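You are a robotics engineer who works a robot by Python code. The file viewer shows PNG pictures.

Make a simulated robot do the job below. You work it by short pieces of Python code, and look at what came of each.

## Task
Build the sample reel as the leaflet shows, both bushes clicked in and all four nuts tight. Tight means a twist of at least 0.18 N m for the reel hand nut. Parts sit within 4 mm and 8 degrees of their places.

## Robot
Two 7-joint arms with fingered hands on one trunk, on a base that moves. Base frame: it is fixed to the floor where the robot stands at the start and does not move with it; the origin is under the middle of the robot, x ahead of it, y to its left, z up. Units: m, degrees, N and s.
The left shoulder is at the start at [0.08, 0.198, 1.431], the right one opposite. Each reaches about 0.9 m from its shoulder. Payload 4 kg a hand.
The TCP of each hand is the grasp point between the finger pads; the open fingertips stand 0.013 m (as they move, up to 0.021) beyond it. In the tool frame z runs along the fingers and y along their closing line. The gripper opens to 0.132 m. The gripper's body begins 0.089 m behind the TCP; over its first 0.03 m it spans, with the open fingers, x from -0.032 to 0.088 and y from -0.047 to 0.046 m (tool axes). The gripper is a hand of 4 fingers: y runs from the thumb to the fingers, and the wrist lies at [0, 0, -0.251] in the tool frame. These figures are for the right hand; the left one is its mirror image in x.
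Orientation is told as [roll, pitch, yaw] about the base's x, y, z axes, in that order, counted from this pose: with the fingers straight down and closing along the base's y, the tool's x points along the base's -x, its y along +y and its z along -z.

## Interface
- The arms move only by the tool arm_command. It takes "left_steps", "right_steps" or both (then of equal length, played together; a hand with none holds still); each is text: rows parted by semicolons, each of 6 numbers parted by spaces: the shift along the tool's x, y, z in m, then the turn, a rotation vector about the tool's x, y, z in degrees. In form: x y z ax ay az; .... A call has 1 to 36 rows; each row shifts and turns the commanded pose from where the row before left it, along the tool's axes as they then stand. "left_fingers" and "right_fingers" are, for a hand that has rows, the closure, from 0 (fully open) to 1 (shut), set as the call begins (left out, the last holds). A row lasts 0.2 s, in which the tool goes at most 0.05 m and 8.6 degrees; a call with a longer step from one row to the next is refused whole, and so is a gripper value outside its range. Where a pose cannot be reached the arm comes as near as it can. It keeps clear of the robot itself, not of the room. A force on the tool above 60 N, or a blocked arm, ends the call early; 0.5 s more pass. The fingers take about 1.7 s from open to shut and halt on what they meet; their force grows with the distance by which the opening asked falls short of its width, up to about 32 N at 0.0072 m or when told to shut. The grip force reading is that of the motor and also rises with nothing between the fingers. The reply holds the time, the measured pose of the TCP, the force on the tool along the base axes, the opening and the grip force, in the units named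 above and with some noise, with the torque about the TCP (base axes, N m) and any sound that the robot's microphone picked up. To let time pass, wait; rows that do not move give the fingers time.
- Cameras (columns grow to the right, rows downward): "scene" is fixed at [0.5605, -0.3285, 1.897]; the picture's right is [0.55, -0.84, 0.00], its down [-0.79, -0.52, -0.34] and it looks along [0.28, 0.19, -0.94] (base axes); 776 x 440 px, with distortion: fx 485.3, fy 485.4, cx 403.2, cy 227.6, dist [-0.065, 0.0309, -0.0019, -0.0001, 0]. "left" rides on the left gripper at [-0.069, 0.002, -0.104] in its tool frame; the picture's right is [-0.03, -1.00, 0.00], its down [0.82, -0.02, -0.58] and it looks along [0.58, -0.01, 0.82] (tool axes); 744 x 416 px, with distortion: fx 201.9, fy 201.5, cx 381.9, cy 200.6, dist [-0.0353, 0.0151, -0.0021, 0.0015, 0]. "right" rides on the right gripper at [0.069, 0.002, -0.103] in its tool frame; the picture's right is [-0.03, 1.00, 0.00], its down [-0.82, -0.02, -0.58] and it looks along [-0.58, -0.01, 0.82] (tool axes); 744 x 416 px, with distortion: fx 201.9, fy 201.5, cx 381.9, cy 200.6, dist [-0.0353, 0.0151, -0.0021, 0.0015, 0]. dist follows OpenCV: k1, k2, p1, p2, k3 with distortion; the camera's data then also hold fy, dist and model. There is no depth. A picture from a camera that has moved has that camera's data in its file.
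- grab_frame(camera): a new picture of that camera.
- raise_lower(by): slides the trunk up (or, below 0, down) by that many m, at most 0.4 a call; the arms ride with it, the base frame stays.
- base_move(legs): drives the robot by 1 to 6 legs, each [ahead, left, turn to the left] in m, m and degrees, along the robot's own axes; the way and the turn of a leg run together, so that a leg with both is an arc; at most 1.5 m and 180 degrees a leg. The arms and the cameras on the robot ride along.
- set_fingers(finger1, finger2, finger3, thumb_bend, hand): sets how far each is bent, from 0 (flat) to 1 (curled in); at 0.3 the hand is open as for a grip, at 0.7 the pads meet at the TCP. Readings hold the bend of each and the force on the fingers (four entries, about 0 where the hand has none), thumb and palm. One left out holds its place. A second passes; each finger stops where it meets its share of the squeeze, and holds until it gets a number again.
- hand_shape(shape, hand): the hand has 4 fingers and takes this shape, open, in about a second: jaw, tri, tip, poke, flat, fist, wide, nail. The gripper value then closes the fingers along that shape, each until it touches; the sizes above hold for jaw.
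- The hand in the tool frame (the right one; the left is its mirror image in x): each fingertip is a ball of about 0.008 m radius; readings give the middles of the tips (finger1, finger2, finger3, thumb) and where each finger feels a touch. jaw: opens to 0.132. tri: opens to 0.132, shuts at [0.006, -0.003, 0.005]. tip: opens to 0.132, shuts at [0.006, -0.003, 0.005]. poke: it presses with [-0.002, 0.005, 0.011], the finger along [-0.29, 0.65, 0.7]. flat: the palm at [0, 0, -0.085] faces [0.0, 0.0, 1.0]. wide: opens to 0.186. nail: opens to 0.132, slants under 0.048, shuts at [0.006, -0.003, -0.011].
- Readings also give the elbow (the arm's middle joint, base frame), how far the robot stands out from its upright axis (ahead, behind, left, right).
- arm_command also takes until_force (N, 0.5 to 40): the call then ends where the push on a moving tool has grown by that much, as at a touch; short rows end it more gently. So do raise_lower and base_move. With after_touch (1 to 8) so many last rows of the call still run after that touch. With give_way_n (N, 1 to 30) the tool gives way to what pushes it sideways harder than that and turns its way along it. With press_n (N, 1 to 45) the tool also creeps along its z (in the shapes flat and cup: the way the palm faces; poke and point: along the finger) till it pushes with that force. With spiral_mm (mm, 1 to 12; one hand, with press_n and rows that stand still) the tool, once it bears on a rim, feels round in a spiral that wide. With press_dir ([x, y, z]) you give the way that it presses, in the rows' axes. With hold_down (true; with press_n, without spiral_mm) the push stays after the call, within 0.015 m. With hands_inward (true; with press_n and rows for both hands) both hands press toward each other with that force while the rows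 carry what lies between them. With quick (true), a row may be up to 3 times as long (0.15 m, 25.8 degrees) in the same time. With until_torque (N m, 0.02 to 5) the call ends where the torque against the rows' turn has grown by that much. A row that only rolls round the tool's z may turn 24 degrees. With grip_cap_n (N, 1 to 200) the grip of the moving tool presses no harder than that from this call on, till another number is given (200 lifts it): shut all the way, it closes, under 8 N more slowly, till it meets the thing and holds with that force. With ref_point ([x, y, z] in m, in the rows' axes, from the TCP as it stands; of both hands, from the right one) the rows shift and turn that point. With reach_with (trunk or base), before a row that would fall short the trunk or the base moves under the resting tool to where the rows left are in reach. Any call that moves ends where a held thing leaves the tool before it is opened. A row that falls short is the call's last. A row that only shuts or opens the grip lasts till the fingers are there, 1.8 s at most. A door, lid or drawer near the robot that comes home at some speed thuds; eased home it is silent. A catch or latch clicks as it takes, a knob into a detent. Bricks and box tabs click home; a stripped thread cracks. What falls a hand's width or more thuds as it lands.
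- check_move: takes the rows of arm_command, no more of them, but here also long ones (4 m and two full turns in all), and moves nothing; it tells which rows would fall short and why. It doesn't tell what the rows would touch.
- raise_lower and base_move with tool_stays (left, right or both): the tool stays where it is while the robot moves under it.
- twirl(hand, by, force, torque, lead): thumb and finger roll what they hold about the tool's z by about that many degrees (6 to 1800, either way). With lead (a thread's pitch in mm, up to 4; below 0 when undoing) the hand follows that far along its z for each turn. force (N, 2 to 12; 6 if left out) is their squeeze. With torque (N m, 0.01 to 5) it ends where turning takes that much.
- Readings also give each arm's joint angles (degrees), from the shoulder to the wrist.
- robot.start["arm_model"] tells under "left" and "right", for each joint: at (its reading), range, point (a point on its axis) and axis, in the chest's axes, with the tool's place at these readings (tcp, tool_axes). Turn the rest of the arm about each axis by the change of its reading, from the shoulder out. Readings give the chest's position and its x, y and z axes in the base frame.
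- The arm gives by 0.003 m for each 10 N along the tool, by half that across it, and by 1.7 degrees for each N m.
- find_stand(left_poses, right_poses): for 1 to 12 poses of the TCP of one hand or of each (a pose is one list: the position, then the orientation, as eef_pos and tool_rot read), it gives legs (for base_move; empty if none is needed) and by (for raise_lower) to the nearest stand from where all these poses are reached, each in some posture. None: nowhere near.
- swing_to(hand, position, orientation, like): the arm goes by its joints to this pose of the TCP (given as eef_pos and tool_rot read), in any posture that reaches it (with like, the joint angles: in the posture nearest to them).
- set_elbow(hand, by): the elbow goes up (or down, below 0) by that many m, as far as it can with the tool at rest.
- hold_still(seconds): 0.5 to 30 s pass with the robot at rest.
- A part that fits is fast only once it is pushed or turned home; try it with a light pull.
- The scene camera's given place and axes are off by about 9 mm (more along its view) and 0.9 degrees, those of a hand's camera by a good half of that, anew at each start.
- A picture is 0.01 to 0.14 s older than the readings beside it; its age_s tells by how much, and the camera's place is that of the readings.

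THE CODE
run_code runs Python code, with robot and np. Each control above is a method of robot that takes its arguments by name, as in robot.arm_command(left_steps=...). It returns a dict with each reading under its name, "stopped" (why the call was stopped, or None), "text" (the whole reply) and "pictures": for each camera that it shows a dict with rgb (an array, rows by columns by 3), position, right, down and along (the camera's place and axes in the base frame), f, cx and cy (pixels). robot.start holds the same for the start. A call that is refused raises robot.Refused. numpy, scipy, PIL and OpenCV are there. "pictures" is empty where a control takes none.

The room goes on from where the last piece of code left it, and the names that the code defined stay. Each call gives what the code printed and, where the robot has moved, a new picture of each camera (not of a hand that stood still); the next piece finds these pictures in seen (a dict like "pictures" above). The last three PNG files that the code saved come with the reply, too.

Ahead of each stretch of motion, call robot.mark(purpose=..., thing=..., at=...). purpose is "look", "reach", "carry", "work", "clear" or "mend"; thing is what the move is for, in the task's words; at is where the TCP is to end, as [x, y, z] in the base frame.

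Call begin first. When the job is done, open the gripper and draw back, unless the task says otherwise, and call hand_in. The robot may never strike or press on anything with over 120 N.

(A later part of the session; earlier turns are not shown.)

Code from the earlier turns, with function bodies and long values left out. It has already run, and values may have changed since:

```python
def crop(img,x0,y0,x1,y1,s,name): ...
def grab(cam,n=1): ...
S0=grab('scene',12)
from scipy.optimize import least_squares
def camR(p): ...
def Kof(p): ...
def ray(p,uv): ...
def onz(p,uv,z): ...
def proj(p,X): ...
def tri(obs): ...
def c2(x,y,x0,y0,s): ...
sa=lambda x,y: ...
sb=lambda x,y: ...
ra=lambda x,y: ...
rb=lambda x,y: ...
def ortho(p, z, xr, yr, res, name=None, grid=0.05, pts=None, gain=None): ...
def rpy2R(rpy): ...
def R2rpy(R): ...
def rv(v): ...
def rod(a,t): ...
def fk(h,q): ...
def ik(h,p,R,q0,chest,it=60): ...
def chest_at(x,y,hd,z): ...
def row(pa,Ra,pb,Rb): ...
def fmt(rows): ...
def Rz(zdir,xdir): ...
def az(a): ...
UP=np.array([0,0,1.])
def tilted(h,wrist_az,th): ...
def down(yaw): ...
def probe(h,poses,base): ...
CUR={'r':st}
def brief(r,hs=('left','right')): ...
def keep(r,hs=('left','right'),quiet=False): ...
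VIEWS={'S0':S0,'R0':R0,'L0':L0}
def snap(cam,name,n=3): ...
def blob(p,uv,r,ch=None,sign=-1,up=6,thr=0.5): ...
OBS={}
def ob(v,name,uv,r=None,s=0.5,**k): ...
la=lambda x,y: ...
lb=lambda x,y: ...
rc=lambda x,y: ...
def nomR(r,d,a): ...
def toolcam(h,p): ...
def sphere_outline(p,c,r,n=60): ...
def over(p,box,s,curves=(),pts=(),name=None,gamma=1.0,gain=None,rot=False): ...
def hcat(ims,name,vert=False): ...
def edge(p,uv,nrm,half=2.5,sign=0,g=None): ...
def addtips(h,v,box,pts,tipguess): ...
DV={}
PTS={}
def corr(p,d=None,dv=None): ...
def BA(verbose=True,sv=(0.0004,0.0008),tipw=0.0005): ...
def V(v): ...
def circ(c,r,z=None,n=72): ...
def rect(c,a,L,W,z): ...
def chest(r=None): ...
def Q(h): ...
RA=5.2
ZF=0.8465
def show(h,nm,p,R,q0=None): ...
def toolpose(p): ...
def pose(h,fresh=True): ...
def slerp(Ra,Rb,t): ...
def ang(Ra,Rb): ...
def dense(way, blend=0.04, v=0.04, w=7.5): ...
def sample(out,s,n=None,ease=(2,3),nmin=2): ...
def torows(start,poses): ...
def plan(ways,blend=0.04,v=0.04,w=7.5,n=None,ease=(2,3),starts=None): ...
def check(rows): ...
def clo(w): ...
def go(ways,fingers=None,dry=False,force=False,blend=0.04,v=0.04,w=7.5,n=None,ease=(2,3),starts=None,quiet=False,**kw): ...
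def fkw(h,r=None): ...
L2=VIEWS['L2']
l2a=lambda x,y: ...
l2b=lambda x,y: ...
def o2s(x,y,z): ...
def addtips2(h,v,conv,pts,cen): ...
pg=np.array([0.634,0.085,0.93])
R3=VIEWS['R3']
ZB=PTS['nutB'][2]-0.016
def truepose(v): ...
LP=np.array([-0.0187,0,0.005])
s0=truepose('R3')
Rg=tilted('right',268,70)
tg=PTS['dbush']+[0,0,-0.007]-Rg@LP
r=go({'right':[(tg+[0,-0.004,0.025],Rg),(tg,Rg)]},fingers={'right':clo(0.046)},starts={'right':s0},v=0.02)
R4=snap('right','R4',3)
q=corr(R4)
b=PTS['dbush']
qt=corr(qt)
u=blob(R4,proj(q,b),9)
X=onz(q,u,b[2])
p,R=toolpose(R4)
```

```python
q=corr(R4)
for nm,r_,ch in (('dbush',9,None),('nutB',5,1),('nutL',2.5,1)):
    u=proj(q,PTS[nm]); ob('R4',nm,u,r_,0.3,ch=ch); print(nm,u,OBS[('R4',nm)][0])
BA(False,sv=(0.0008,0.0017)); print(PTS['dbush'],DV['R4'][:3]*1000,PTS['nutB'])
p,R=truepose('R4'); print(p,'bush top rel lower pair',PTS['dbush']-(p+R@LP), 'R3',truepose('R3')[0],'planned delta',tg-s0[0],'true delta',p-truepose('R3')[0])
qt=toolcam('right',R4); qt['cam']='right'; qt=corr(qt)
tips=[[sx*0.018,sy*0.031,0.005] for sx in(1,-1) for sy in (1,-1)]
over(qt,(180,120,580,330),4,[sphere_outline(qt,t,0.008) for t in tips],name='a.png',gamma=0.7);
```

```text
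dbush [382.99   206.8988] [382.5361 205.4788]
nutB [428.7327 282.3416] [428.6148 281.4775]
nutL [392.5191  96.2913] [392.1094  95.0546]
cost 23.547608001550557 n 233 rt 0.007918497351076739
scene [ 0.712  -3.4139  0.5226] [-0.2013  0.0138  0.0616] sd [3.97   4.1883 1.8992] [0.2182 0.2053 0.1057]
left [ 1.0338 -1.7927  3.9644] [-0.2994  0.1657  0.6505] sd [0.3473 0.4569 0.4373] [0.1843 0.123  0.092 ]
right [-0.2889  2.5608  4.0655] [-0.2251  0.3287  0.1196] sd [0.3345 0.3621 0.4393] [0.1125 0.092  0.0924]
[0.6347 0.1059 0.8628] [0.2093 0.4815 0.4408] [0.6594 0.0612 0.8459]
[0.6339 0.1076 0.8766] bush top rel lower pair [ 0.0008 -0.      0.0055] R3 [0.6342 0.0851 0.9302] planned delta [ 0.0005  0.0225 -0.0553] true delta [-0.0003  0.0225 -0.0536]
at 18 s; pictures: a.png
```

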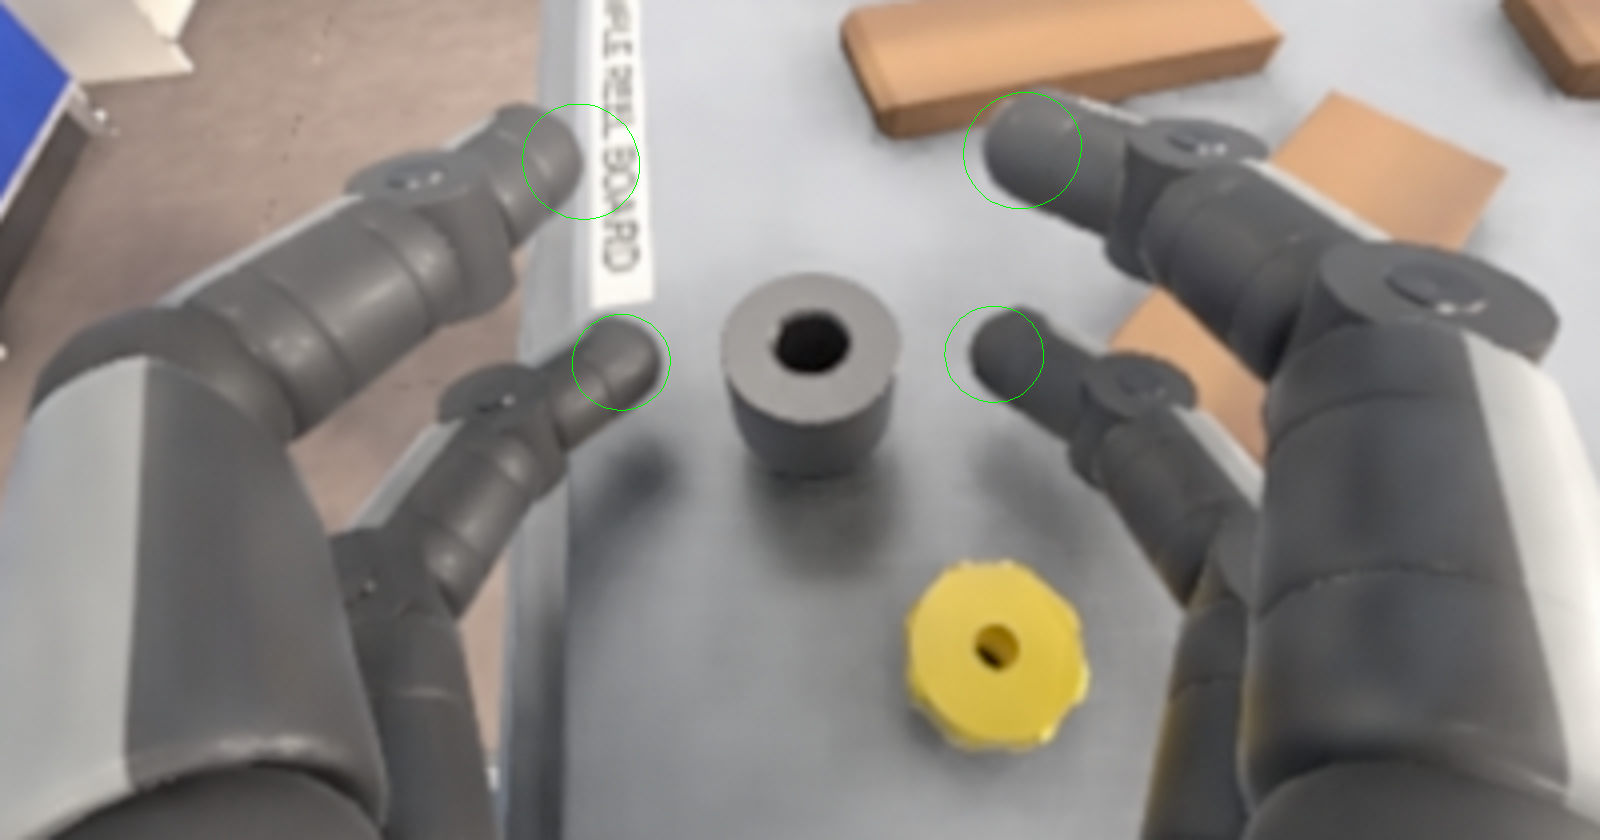

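```python
def tcam(v):
    p=VIEWS[v] if isinstance(v,str) else v; q=toolcam(p['cam'],p); q['cam']=p['cam']; return corr(q)
def onplane(q,uv,n,d):
    r_=ray(q,uv)[0]; n=np.array(n,float); return q['position']+r_*(d-n@q['position'])/(n@r_)
qt=tcam('R4'); f=lambda x,y:c2(x,y,180,120,4)
for nm,uv,x in (('DIP f1',f(1195,140),0.0275),('PIP f1',f(1430,282),0.029),('DIP th',f(412,178),0.0275),('DIP f2',f(1137,382),-0.0085),('DIP f3',f(492,398),-0.0085),('DIP f1 inner',f(1126,145),0.027),('DIP f1 outer',f(1268,152),0.027),('PIP in',f(1322,265),0.0285),('PIP out',f(1558,320),0.0285)):
    print(nm,onplane(qt,uv,[1,0,0],x))
qt=tcam('L1'); f=lambda x,y:c2(x,y,100,120,2.8)
for nm,uv,x in (('open DIP',f(357,132),-0.0275),('open PIP',f(285,248),-0.029)): print(nm,onplane(qt,uv,[1,0,0],x))
qt=tcam('L2')
for nm,uv,x in (('.06 DIP',l2b(605,742),-0.0275),('.06 PIP',l2b(350,925),-0.029)): print(nm,onplane(qt,uv,[1,0,0],x))
```

```text
DIP f1 [ 0.0275  0.0453 -0.0145]
PIP f1 [ 0.029   0.0509 -0.0474]
DIP th [ 0.0275 -0.0427 -0.0196]
DIP f2 [-0.0085  0.0464 -0.0144]
DIP f3 [-0.0085 -0.0444 -0.0148]
DIP f1 inner [ 0.027   0.0376 -0.0144]
DIP f1 outer [ 0.027   0.0526 -0.0172]
PIP in [ 0.0285  0.0443 -0.0437]
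PIP out [ 0.0285  0.0577 -0.0523]
open DIP [-0.0275  0.0691 -0.018 ]
open PIP [-0.029   0.0568 -0.0502]
.06 DIP [-0.0275  0.049  -0.0153]
.06 PIP [-0.029   0.0528 -0.0485]
at 18 s; pictures: none, as the robot has not moved
```

```python
def fing(h,r=None):
    r=r or CUR['r']; print('  tips',r[h+'_fingertips'],'bend',r[h+'_bend'],'ff',r[h+'_finger forces'])
r=keep(robot.set_fingers(hand='right',finger1=0.33,finger2=0.72,finger3=0.72,thumb_bend=0.33),hs=('right',)); fing('right')
R5=snap('right','R5',3)
```

```text
t=19.6 stopped: None
  R [0.6354, 0.1065, 0.8779] [-0.1, 70.1, -92.1] F [-0.6, -1.1, 4.1] M [-0.06, 0.04, 0.06] w 0.1186 g 6.1 q [-36.0, -23.3, 25.8, 66.3, 96.5, -51.1, 3.1]
  * left_mean force : [-0.11, 0.0, -0.18]
  * right_mean force : [-0.34, -0.65, 2.28]
  * right_touch : [None, [-0.0177, 0.0142, 0.0076], [-0.0181, -0.0127, 0.01], None]
  tips [[0.0176, 0.0642, 0.0066], [-0.0177, 0.0185, 0.0088], [-0.0175, -0.0197, 0.0085], [0.0185, -0.0692, 0.0055]] bend [0.36, 0.62, 0.62, 0.36] ff [0.0, 5.2, 6.1, 0.1, 0.1, 0.0]
at 20 s; pictures: scene, right
```

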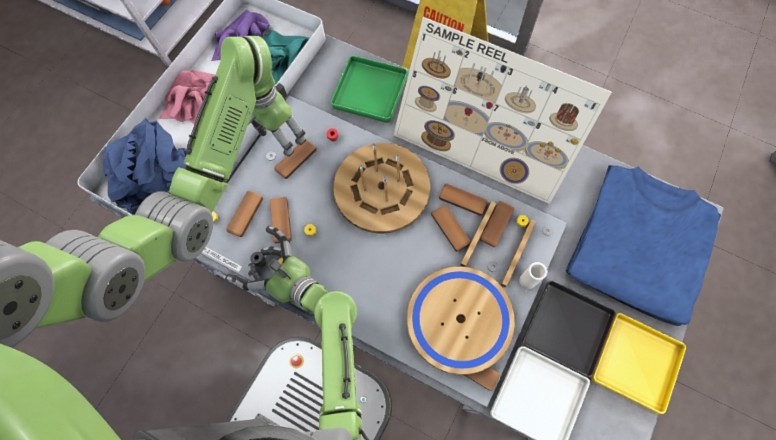

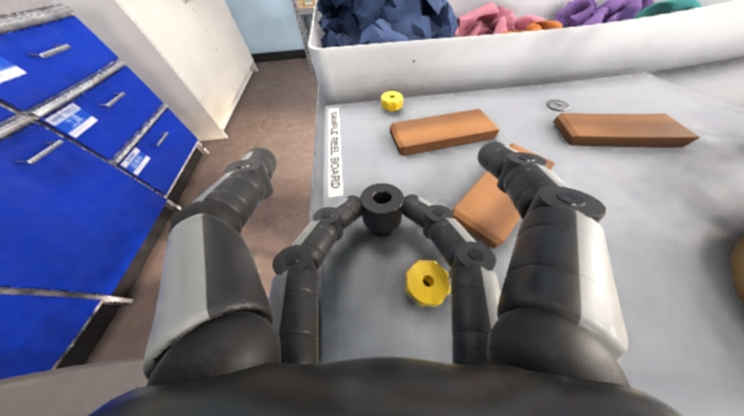

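```python
def circ3(c,axis,r,n=72,t0=0,t1=360):
    axis=np.array(axis,float)/np.linalg.norm(axis); a=np.cross(axis,[0,1,0.01]); a/=np.linalg.norm(a); b=np.cross(axis,a); t=np.radians(np.linspace(t0,t1,n))
    return np.array(c)+r*(np.outer(np.cos(t),a)+np.outer(np.sin(t),b))
qt=tcam('R5')
i1=over(qt,(335,170,430,250),14,[sphere_outline(qt,t,0.008) for t in r['right_fingertips'][1:3]],gamma=0.55,name='a.png')
S=snap('scene','Sx',3); over(S,(235,235,300,290),12,name='b.png',gamma=0.7);
```

```text
at 20 s; pictures: a.png, b.png
```

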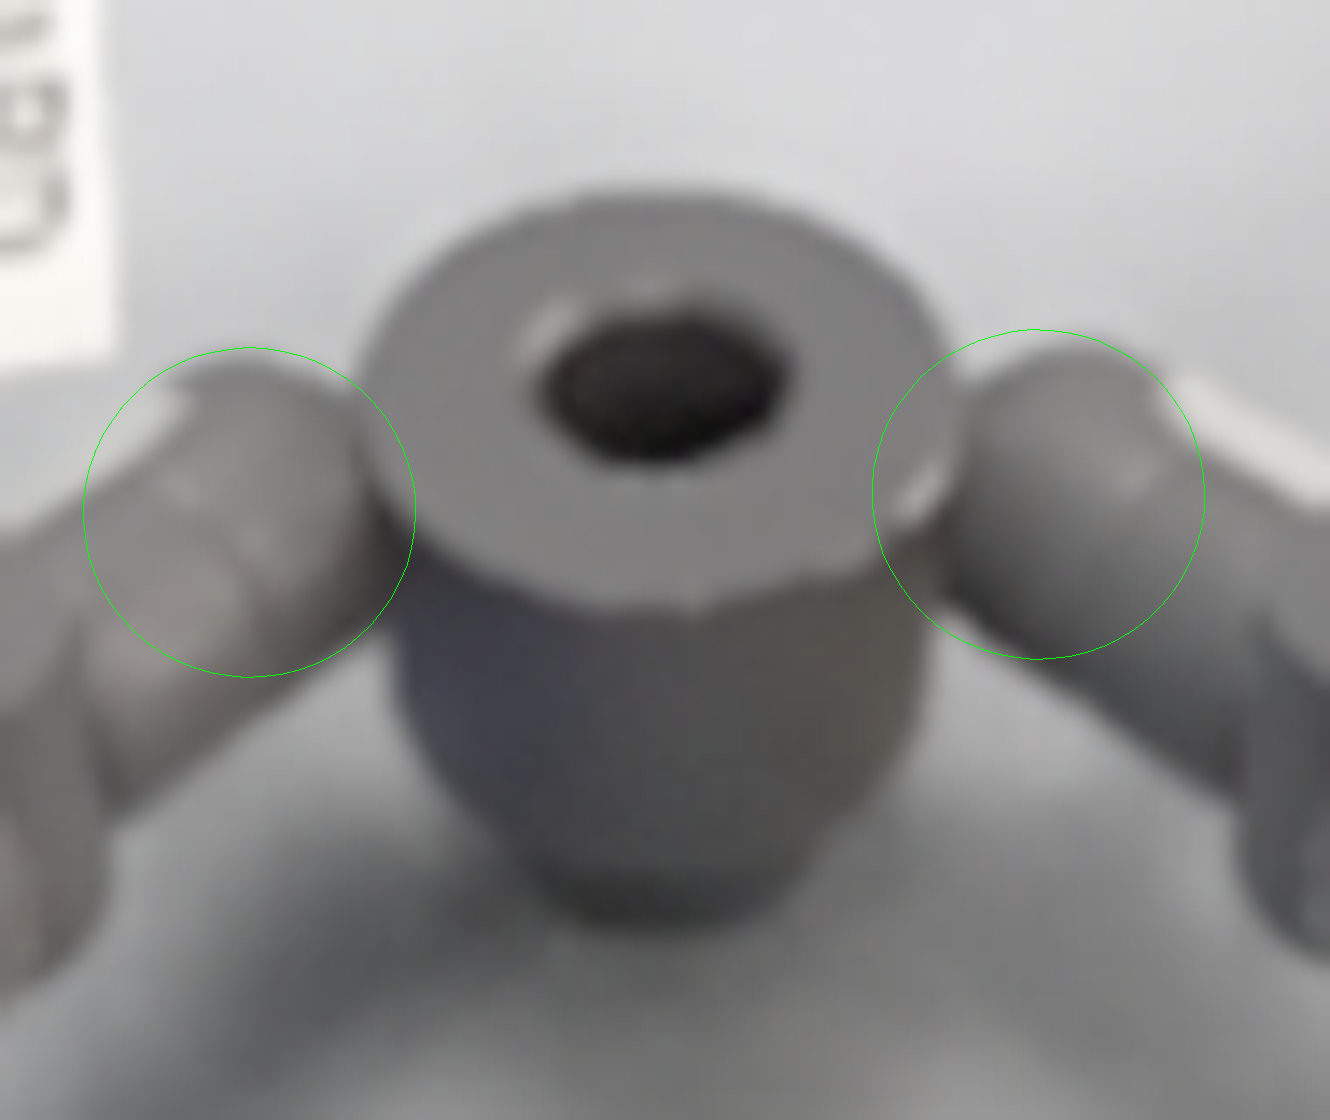

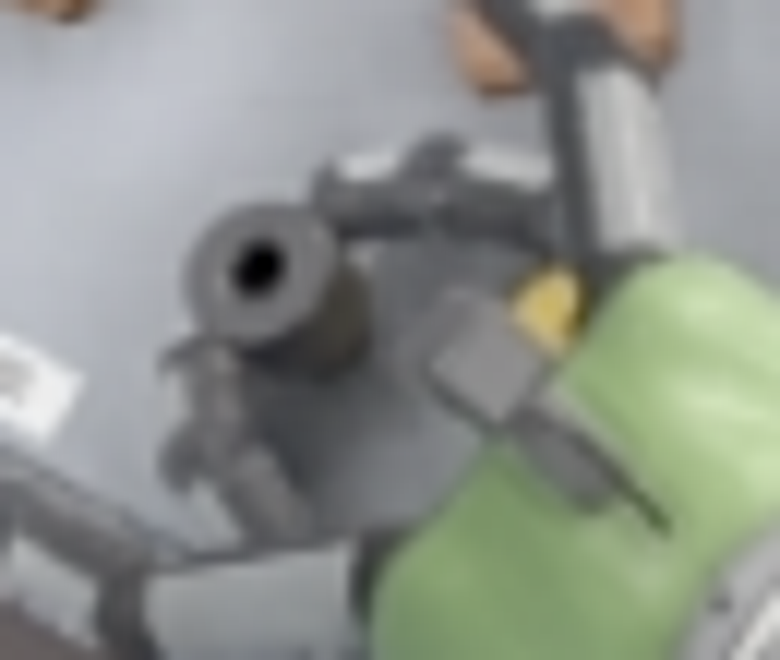

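```python
def fit_edges(views,model,x0,scale,halves=(3,2,1.2),prior=None,minstr=3,verbose=True):
    """model(x,vi)->list of (curve Nx3, sign). Edges are searched along the image normals."""
    x=np.array(x0,float); scale=np.array(scale,float)
    for half in halves:
        data=[]
        for vi,(q,g) in enumerate(views):
            cs=model(x,vi); idx=[];E=[];N=[];k=0
            for c,sg in cs:
                uv=proj(q,c); tg=np.gradient(uv,axis=0); tg/=np.linalg.norm(tg,axis=1,keepdims=True)+1e-12
                for i in range(len(c)):
                    n=np.array([tg[i,1],-tg[i,0]])
                    if 3<uv[i,0]<g.shape[1]-4 and 3<uv[i,1]<g.shape[0]-4:
                        e,s=edge(q,uv[i],n,half,sg,g)
                        if s>minstr: idx.append(k+i);E.append(e);N.append(n)
                k+=len(c)
            data.append((idx,np.array(E),np.array(N)))
        def f(d):
            xx=x+d*scale; out=[]
            for vi,(q,g) in enumerate(views):
                idx,E,N=data[vi]
                if len(idx): out.append(((proj(q,np.vstack([c for c,s in model(xx,vi)])[idx])-E)*N).sum(1)/0.3)
            if prior is not None: out.append((xx-np.array(x0))/np.array(prior))
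            return np.concatenate(out)
        s=least_squares(f,np.zeros(len(x)),loss='cauchy',f_scale=1.0,diff_step=None); x=x+s.x*scale
    if verbose: print('fit',np.round(x,4),'n',len(s.fun),'med px %.2f'%(np.median(np.abs(s.fun))*0.3))
    return x
def gray(q,w=(1/3,1/3,1/3)): return (q['rgb']@np.array(w,float)).astype(np.float32)
def arc(c,axis,fwd,r,t0,t1,n):
    axis=np.array(axis,float)/np.linalg.norm(axis); a=np.array(fwd,float)-axis*(axis@fwd); a/=np.linalg.norm(a); b=np.cross(axis,a); t=np.radians(np.linspace(t0,t1,n))
    return np.array(c)+r*(np.outer(np.cos(t),a)+np.outer(np.sin(t),b))
UPt=Rg.T@UP; FWt=Rg.T@az(88)
def bushmodel(x,vi):
    c=x[:3]; ax=UPt+np.tan(np.radians(x[3]))*FWt+np.tan(np.radians(x[4]))*np.array([0,1,0]); ax/=np.linalg.norm(ax); r=x[5]
    return [(arc(c,ax,FWt,r,-75,75,20),0),(arc(c,ax,FWt,r,115,245,20),0),(arc(c,ax,FWt,x[6],0,360,24),0),(arc(c-ax*x[7],ax,FWt,r,95,130,6),0),(arc(c-ax*x[7],ax,FWt,r,230,265,6),0)]
p,R=truepose('R4'); c0=R.T@(PTS['dbush']-p)
x4=fit_edges([(tcam('R4'),gray(R4))],bushmodel,np.r_[c0,0,0,0.0143,0.006,0.018],[.001]*3+[1,1]+[.001]*3,prior=[.0007]*3+[.1,.1,.001,.001,.002])
x5=fit_edges([(tcam('R5'),gray(R5))],bushmodel,np.r_[x4[:3]+0.006*FWt,12,0,x4[5:]],[.001]*3+[1,1]+[.001]*3,prior=[.005]*3+[10,5,1e-5,1e-5,1e-5])
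print('top moved fwd/up/side',(x5-x4)[:3]@FWt,(x5-x4)[:3]@UPt,(x5-x4)[1])
hcat([over(tcam(v),(345,170,420,250),9,[c for c,s in bushmodel(x,0)],gamma=0.55) for v,x in(('R4',x4),('R5',x5))],'a.png');
```

```text
fit [-0.0133  0.0006  0.0033  0.0076  0.0517  0.0144  0.0063  0.0194] n 84 med px 0.10
fit [-0.0116  0.0004  0.0103 10.4382  1.7125  0.0144  0.0063  0.0194] n 84 med px 0.11
top moved fwd/up/side 0.007204313160106998 -0.0008292597604755729 -0.0001701057814985546
at 20 s; pictures: a.png
```

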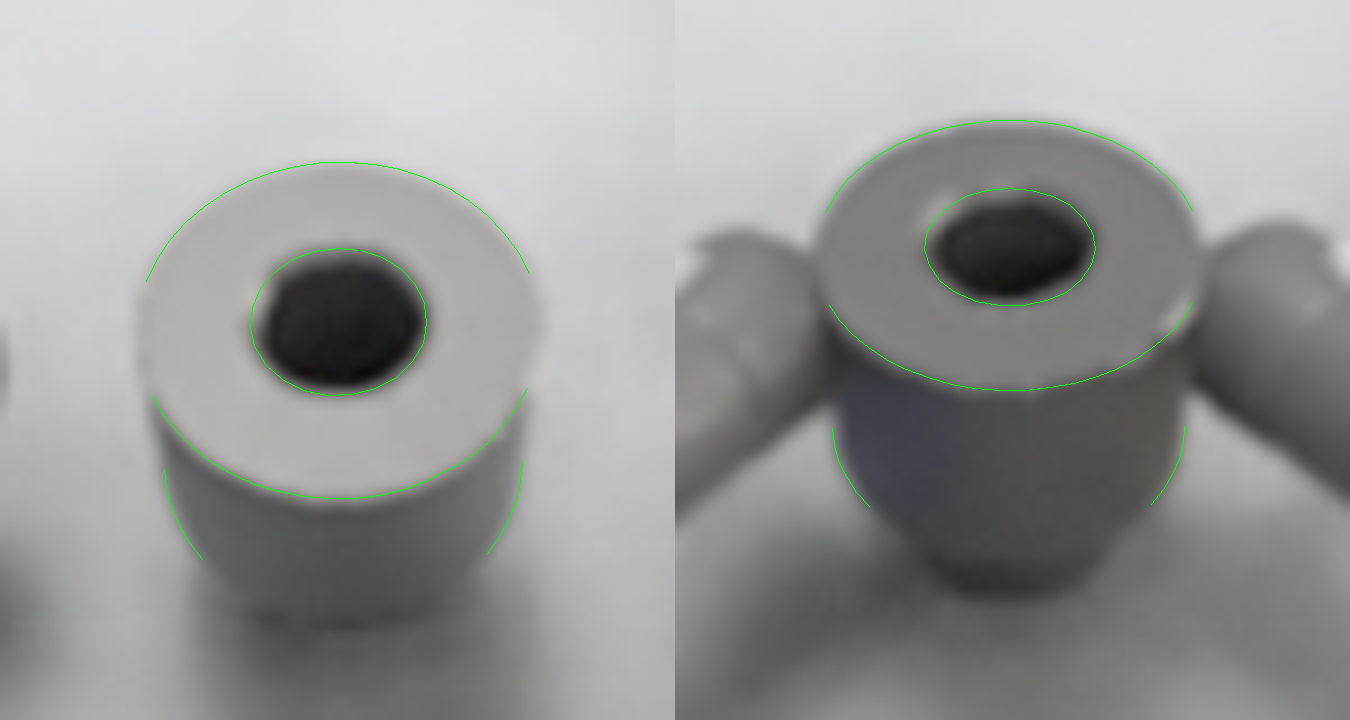

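```python
def rel(h,dw,n=3,rot=None,hold=1,R=None,quiet=False,fingers=None,**kw):
    R=pose(h)[1] if R is None else R
    p0=np.zeros(3); R1=R if rot is None else rv(rot)@R
    poses=[(np.array(dw,float)*t,slerp(R,R1,t)) for t in np.arange(1,n+1)/n]
    rows=torows((p0,R),poses)+[np.zeros(6)]*hold
    if fingers is not None: kw[h+'_fingers']=fingers
    return keep(robot.arm_command(**{h+'_steps':fmt(rows)},**kw),hs=(h,),quiet=quiet)
robot.mark(purpose='mend',thing='the dark bush, tilted in the pinch',at=[0.635,0.102,0.875])
r=rel('right',-0.005*az(88)+[0,0,-0.001],n=3,hold=2); fing('right')
R6=snap('right','R6',3)
x6=fit_edges([(tcam('R6'),gray(R6))],bushmodel,np.r_[x5[:3],5,0,x4[5:]],[.001]*3+[1,1]+[.001]*3,halves=(4,3,2,1.2),prior=[.005]*3+[10,5,1e-5,1e-5,1e-5])
over(tcam('R6'),(345,170,420,250),9,[c for c,s in bushmodel(x6,0)],gamma=0.55,name='a.png');
```

```text
t=20.7 stopped: None
  R [0.6353, 0.1029, 0.8756] [-0.1, 70.1, -92.1] F [-0.3, -2.0, 4.8] M [-0.04, 0.05, 0.02] w 0.1193 g 6.2 q [-35.2, -23.4, 25.5, 66.4, 97.0, -51.9, 2.6]
  * left_mean force : [-0.32, -0.19, 0.57]
  * right_mean force : [-1.77, -1.64, 4.63]
  * right_touch : [None, [-0.0192, 0.0141, 0.0084], [-0.0182, -0.0138, 0.0103], None]
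  * right joints allow a turn about the tool's z of : [200.0, -180.0]
  tips [[0.0178, 0.0644, 0.0063], [-0.0177, 0.0185, 0.0088], [-0.0175, -0.0197, 0.0085], [0.0185, -0.0692, 0.0055]] bend [0.35, 0.62, 0.61, 0.36] ff [0.1, 4.9, 6.2, 0.0, 0.1, 0.1]
fit [-0.0111  0.      0.0084  0.1093  0.4365  0.0144  0.0063  0.0194] n 84 med px 0.11
at 21 s; pictures: scene, right, a.png
```

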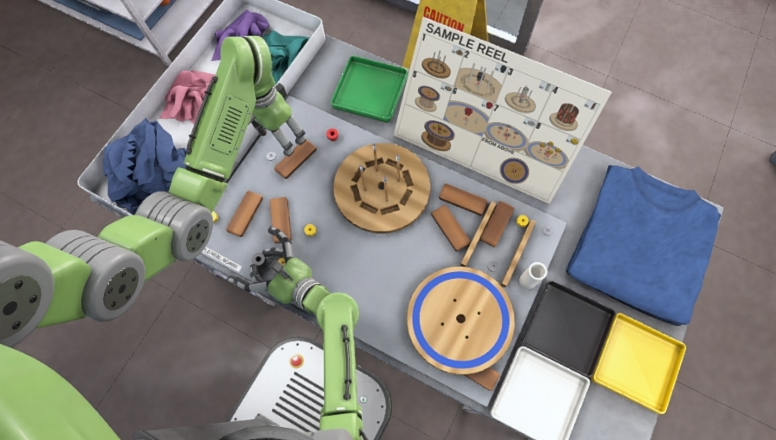

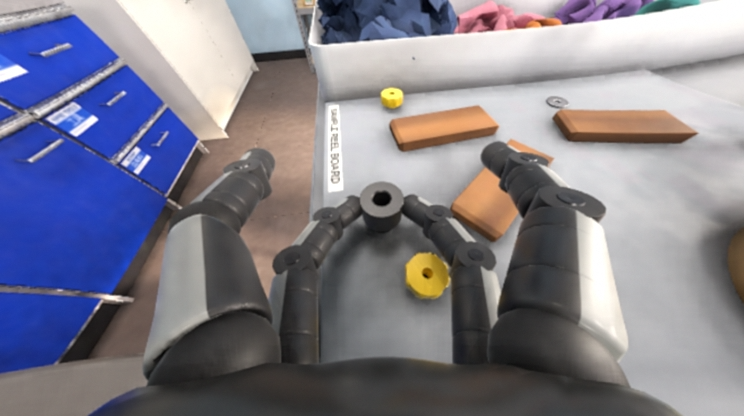

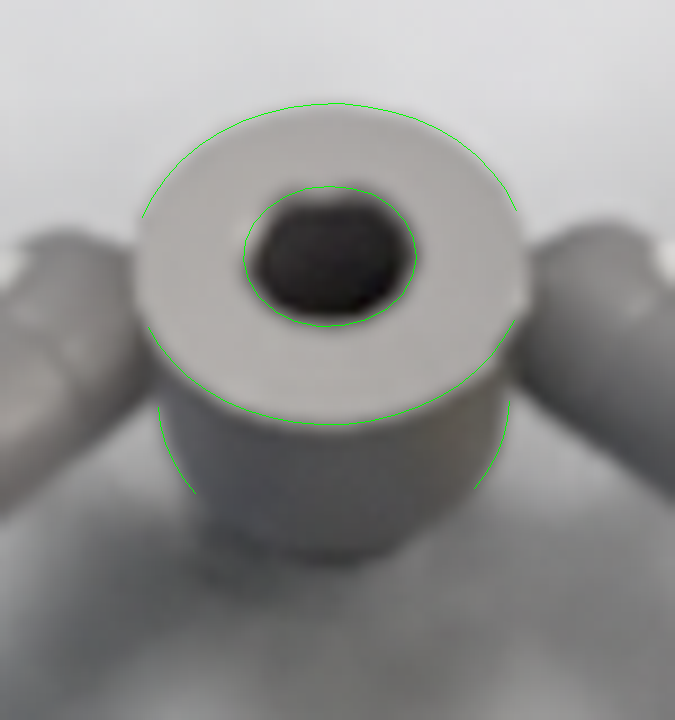

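```python
BT=x6[:3].copy(); RC=np.array([0.9388,-0.0194]); Ri=tilted('right',230.2,70)
p,R=pose('right'); tgt=np.r_[RC,1.022]-Ri@BT
robot.mark(purpose='carry',thing='the dark bush',at=list(map(float,np.r_[RC,ZF+0.019]-Ri@BT)))
r=go({'right':[(p+[0.005,0,0.07],R),((0.82,0.0,1.035),tilted('right',240,70)),(tgt,Ri)]},blend=0.08,v=0.035,ease=(3,4))
fing('right'); R7=snap('right','R7',4); L3=snap('left','L3',2)
```

```text
t=24.6 stopped: None
  R [0.9374, -0.0223, 1.032] [0.9, 69.8, -128.9] F [-0.3, -0.2, -1.6] M [0.02, 0.02, 0.01] w 0.1191 g 5.1 q [-9.5, -19.1, 45.3, 68.0, 67.2, -49.9, 43.4]
  * right_touch : [None, [-0.0192, 0.0141, 0.0087], [-0.018, -0.0135, 0.0097], None]
  * right joints allow a turn about the tool's z of : [160.0, -220.0]
    right rows 16 at [ 0.936  -0.0223  1.0337] miss mm [-0.1  0.3 -1.6] deg [-0.31  0.01  0.22] reading-cam [ 1.4 -0.  -1.7]
  tips [[0.0178, 0.0644, 0.0063], [-0.0177, 0.0185, 0.0088], [-0.0175, -0.0197, 0.0085], [0.0185, -0.0692, 0.0055]] bend [0.35, 0.62, 0.61, 0.36] ff [0.0, 5.4, 5.3, 0.0, 0.1, 0.0]
at 25 s; pictures: scene, right
```

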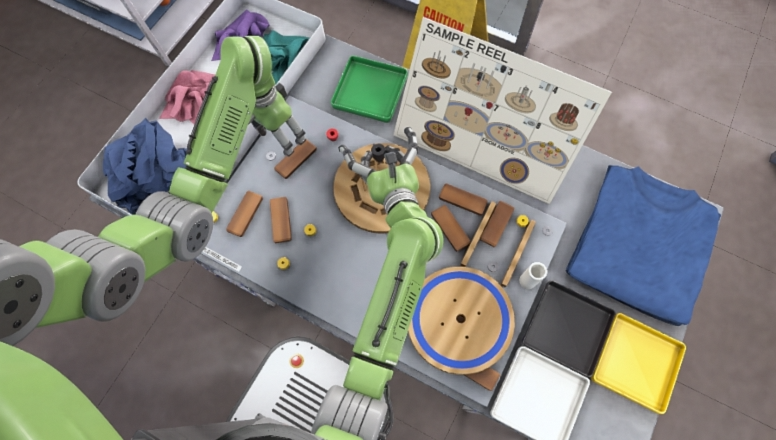

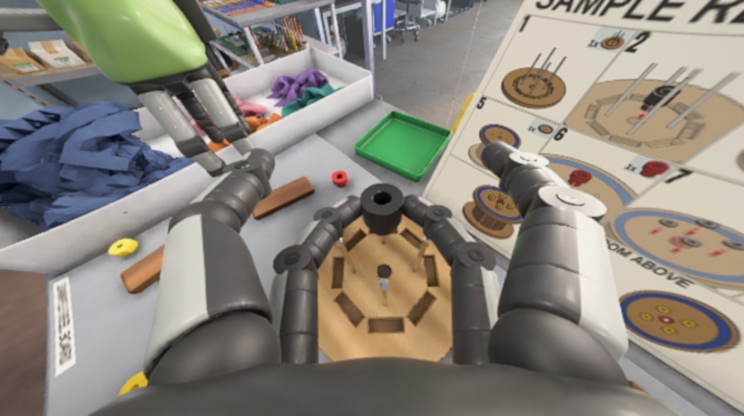

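```python
x7=fit_edges([(tcam('R7'),gray(R7))],bushmodel,np.r_[x6[:3],3,0,x4[5:]],[.001]*3+[1,1]+[.001]*3,halves=(3,2,1.2),prior=[.003]*3+[10,5,1e-5,1e-5,1e-5])
def flange_curves(c,a,z,rp=0.0645,L=0.0445,W=0.0165,R=0.115):
    cs=[circ(c,R,z),circ(c,0.0105,z)]+[rect(c[:2]+rp*az(a+45*k)[:2],a+45*k+90,L,W,z) for k in range(8)]
    for k in range(4):
        b=np.r_[c[:2],z]+0.0412*az(a+45+90*k); cs.append(np.linspace(b,b+[0,0,0.128],5))
    return cs
q=corr(R7)
hcat([over(q,(310,215,460,365),7,flange_curves(RC,RA,ZF),gamma=0.7),over(tcam('R7'),(345,170,420,250),7,[c for c,s in bushmodel(x7,0)],gamma=0.55)],'a.png')
crop(R7['rgb'],430,0,744,380,4,'b.png')
```

```text
fit [-0.0123  0.0003  0.0106  7.066   0.6749  0.0144  0.0063  0.0194] n 84 med px 0.17
at 25 s; pictures: a.png, b.png
```

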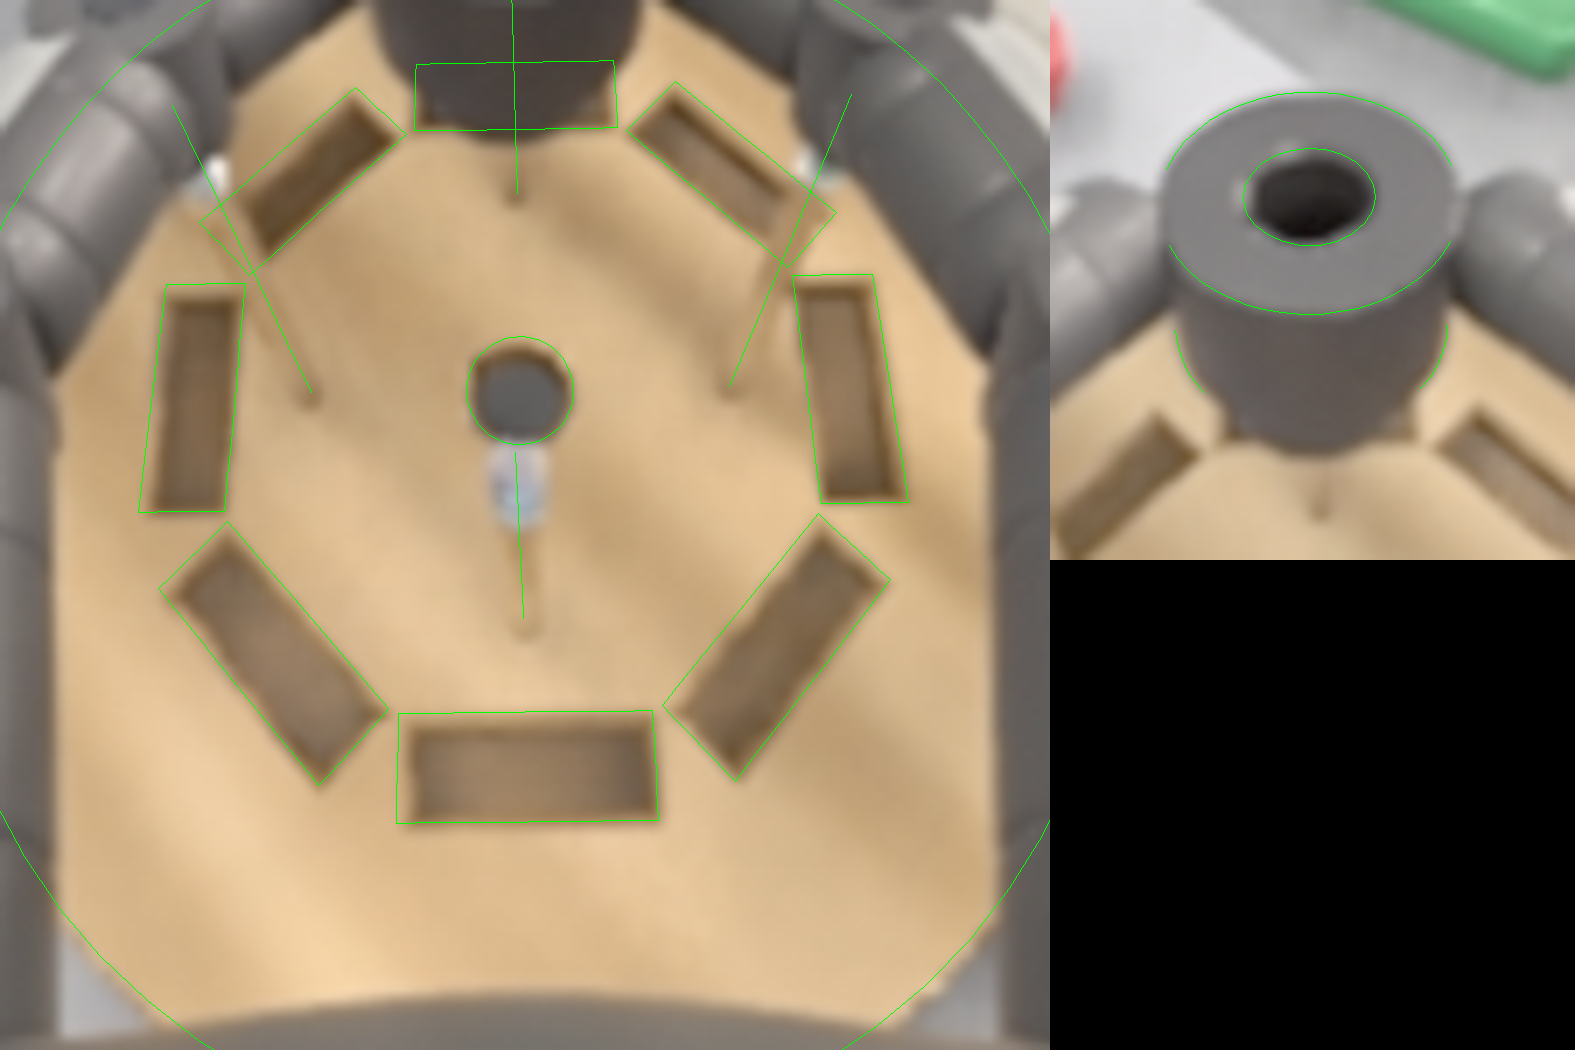

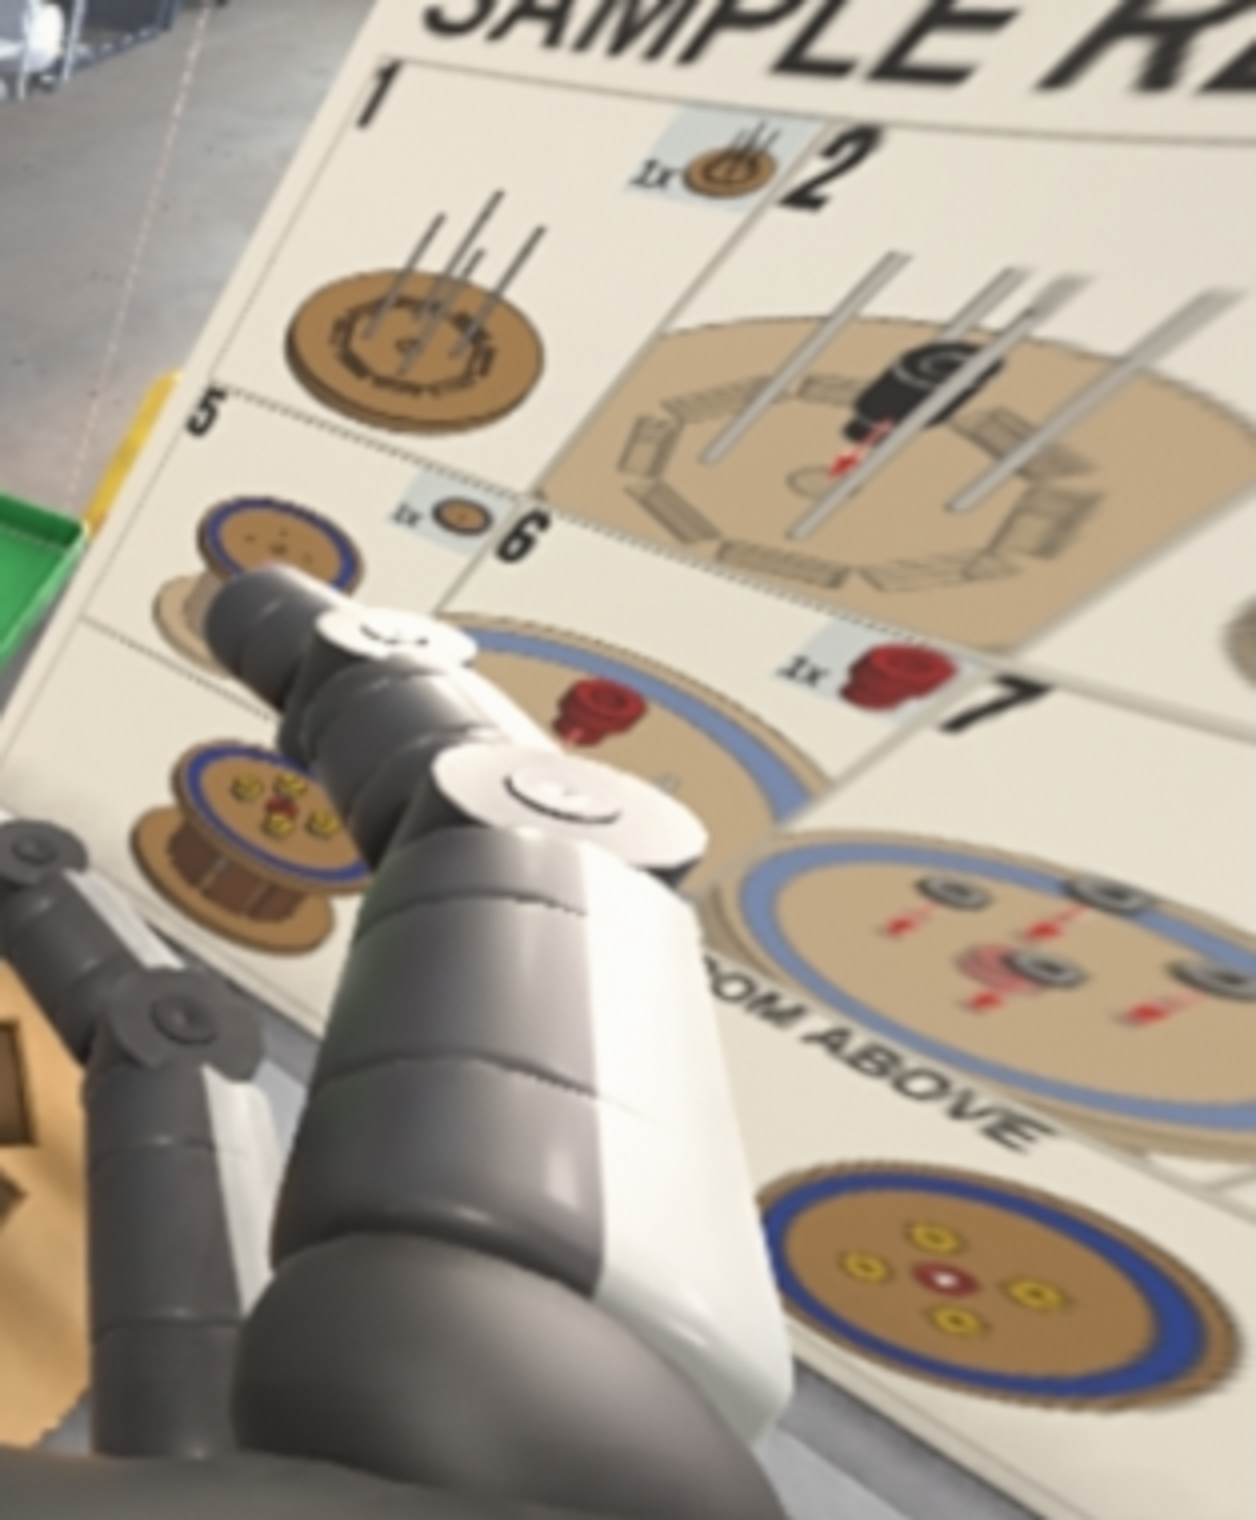

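```python
def bushax(x):
    ax=UPt+np.tan(np.radians(x[3]))*FWt+np.tan(np.radians(x[4]))*np.array([0,1,0]); return ax/np.linalg.norm(ax)
BB=x7[:3]-0.0325*bushax(x7)
q=corr(R7); hole=onz(q,blob(R7,proj(q,np.r_[RC,ZF]),7,ch=0),ZF); print('hole seen',hole)
Ri=tilted('right',230.2,76.5)
tg=np.r_[hole[:2],ZF+0.012]-Ri@BB
r=go({'right':[(tg+[0,0,0.11],Ri),(tg,Ri)]},v=0.025,blend=0.01,ease=(2,4))
R8=snap('right','R8',4); L3=snap('left','L3',2)
x8=fit_edges([(tcam('R8'),gray(R8))],bushmodel,x7,[.001]*3+[1,1]+[.001]*3,halves=(3,2,1.2),prior=[.003]*3+[10,5,1e-5,1e-5,1e-5])
q=corr(R8)
over(q,(260,150,510,370),6,flange_curves(RC,RA,ZF),gamma=0.7,name='a.png');
```

```text
hole seen [ 0.9379 -0.0201  0.8465]
t=26.9 stopped: None
  R [0.9344, -0.024, 0.9033] [-0.9, 76.7, -130.7] F [0.6, 0.6, -1.7] M [0.02, -0.02, -0.01] w 0.1191 g 5.8 q [-8.3, 0.4, 13.7, 54.7, 107.5, -41.9, -7.0]
  * right_touch : [None, [-0.0195, 0.0138, 0.0083], [-0.0182, -0.0144, 0.0095], None]
  * right joints allow a turn about the tool's z of : [200.0, -160.0]
    right rows 9 at [ 0.9326 -0.0241  0.9042] miss mm [-0.8  1.5 -1.3] deg [ 0.24  0.14 -0.04] reading-cam [ 1.8  0.1 -0.9]
fit [-0.0125  0.0003  0.0105  5.867   0.5409  0.0144  0.0063  0.0194] n 78 med px 0.24
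at 27 s; pictures: scene, right, a.png
```

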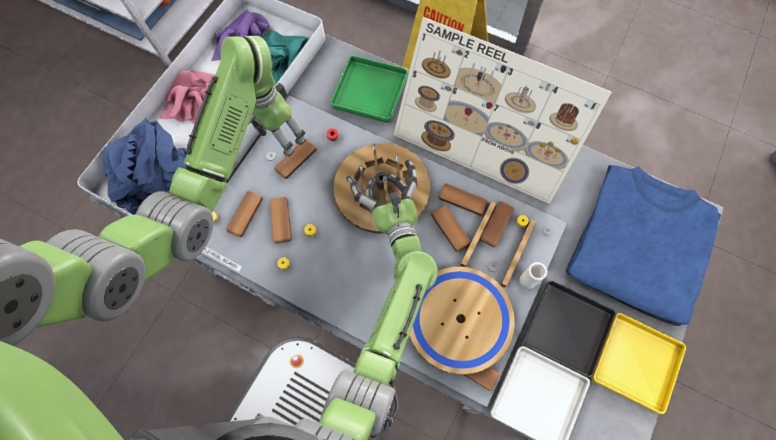

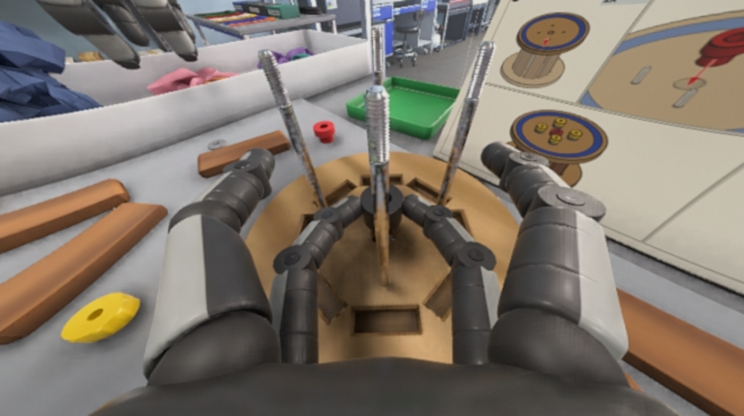

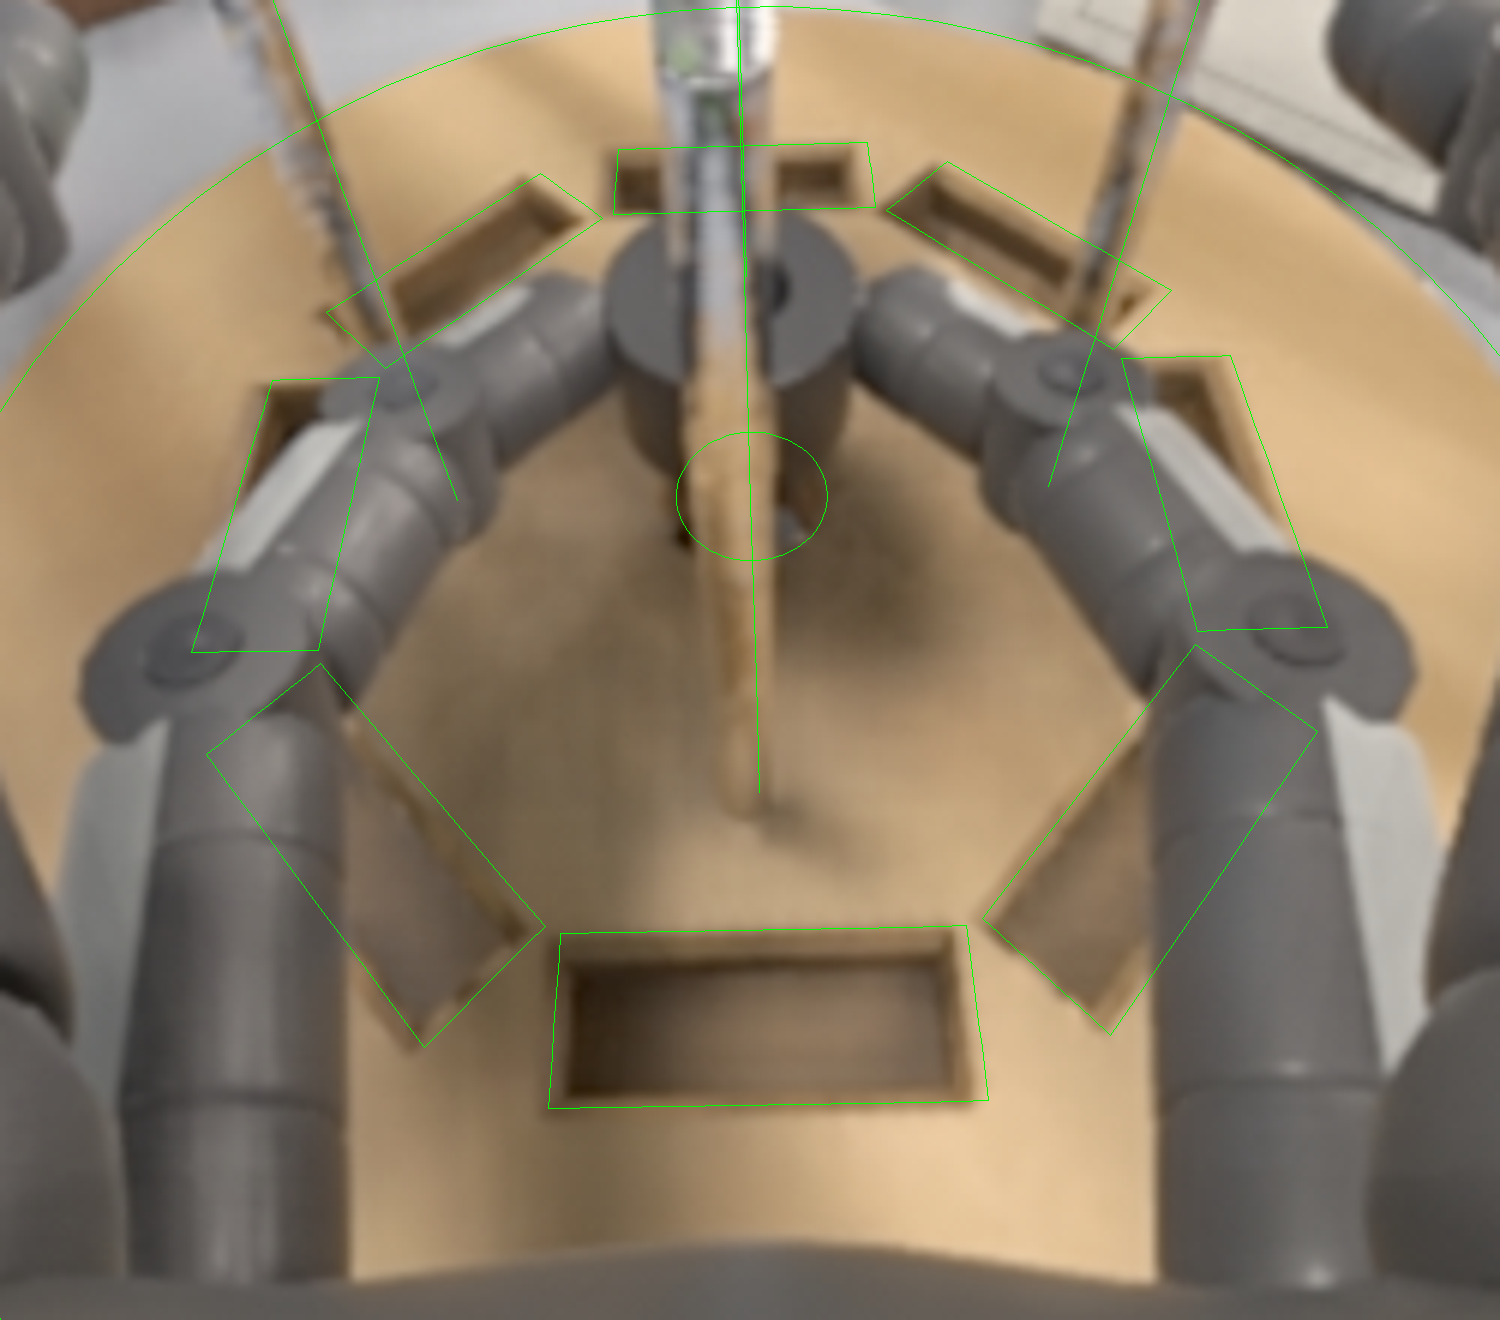

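```python
crop(R8['rgb'],240,15,520,180,5.5,'a.png')
def rimmodel(arcs,R=0.115):
    def m(x,vi): return [(arc([x[0],x[1],x[2]],UP,az(0),x[3],a,b,max(4,int((b-a)/3))),0) for a,b in arcs[vi]]
    return m
wb=(1,0,-1)
xs=fit_edges([(V('S0'),gray(S0,wb))],rimmodel([[(-60,40),(60,130)]]),[0.9388,-0.0194,ZF,0.115],[.001]*4,prior=[.01,.01,1e-5,.01])
xl=fit_edges([(V('L2'),gray(L2,wb))],rimmodel([[(195,290)]]),[0.9388,-0.0194,ZF,0.115],[.001]*4,prior=[.01,.01,1e-5,1e-5])
x8f=fit_edges([(corr(R8),gray(R8,wb))],rimmodel([[(-8,10),(25,44),(57,80),(92,108)]]),[0.9388,-0.0194,ZF,0.115],[.001]*4,prior=[.01,.01,1e-5,1e-5])
over(corr(R8),(230,130,540,260),5,[circ(x8f[:3],0.115)],name='b.png')
over(corr(L3),(20,95,340,305),4.5,flange_curves(RC,RA,ZF),name='c.png');
```

```text
fit [ 0.9389 -0.0189  0.8465  0.1151] n 60 med px 0.06
fit [ 0.9393 -0.0184  0.8465  0.115 ] n 35 med px 0.16
fit [ 0.9371 -0.0181  0.8465  0.115 ] n 28 med px 0.08
at 27 s; pictures: a.png, b.png, c.png
```

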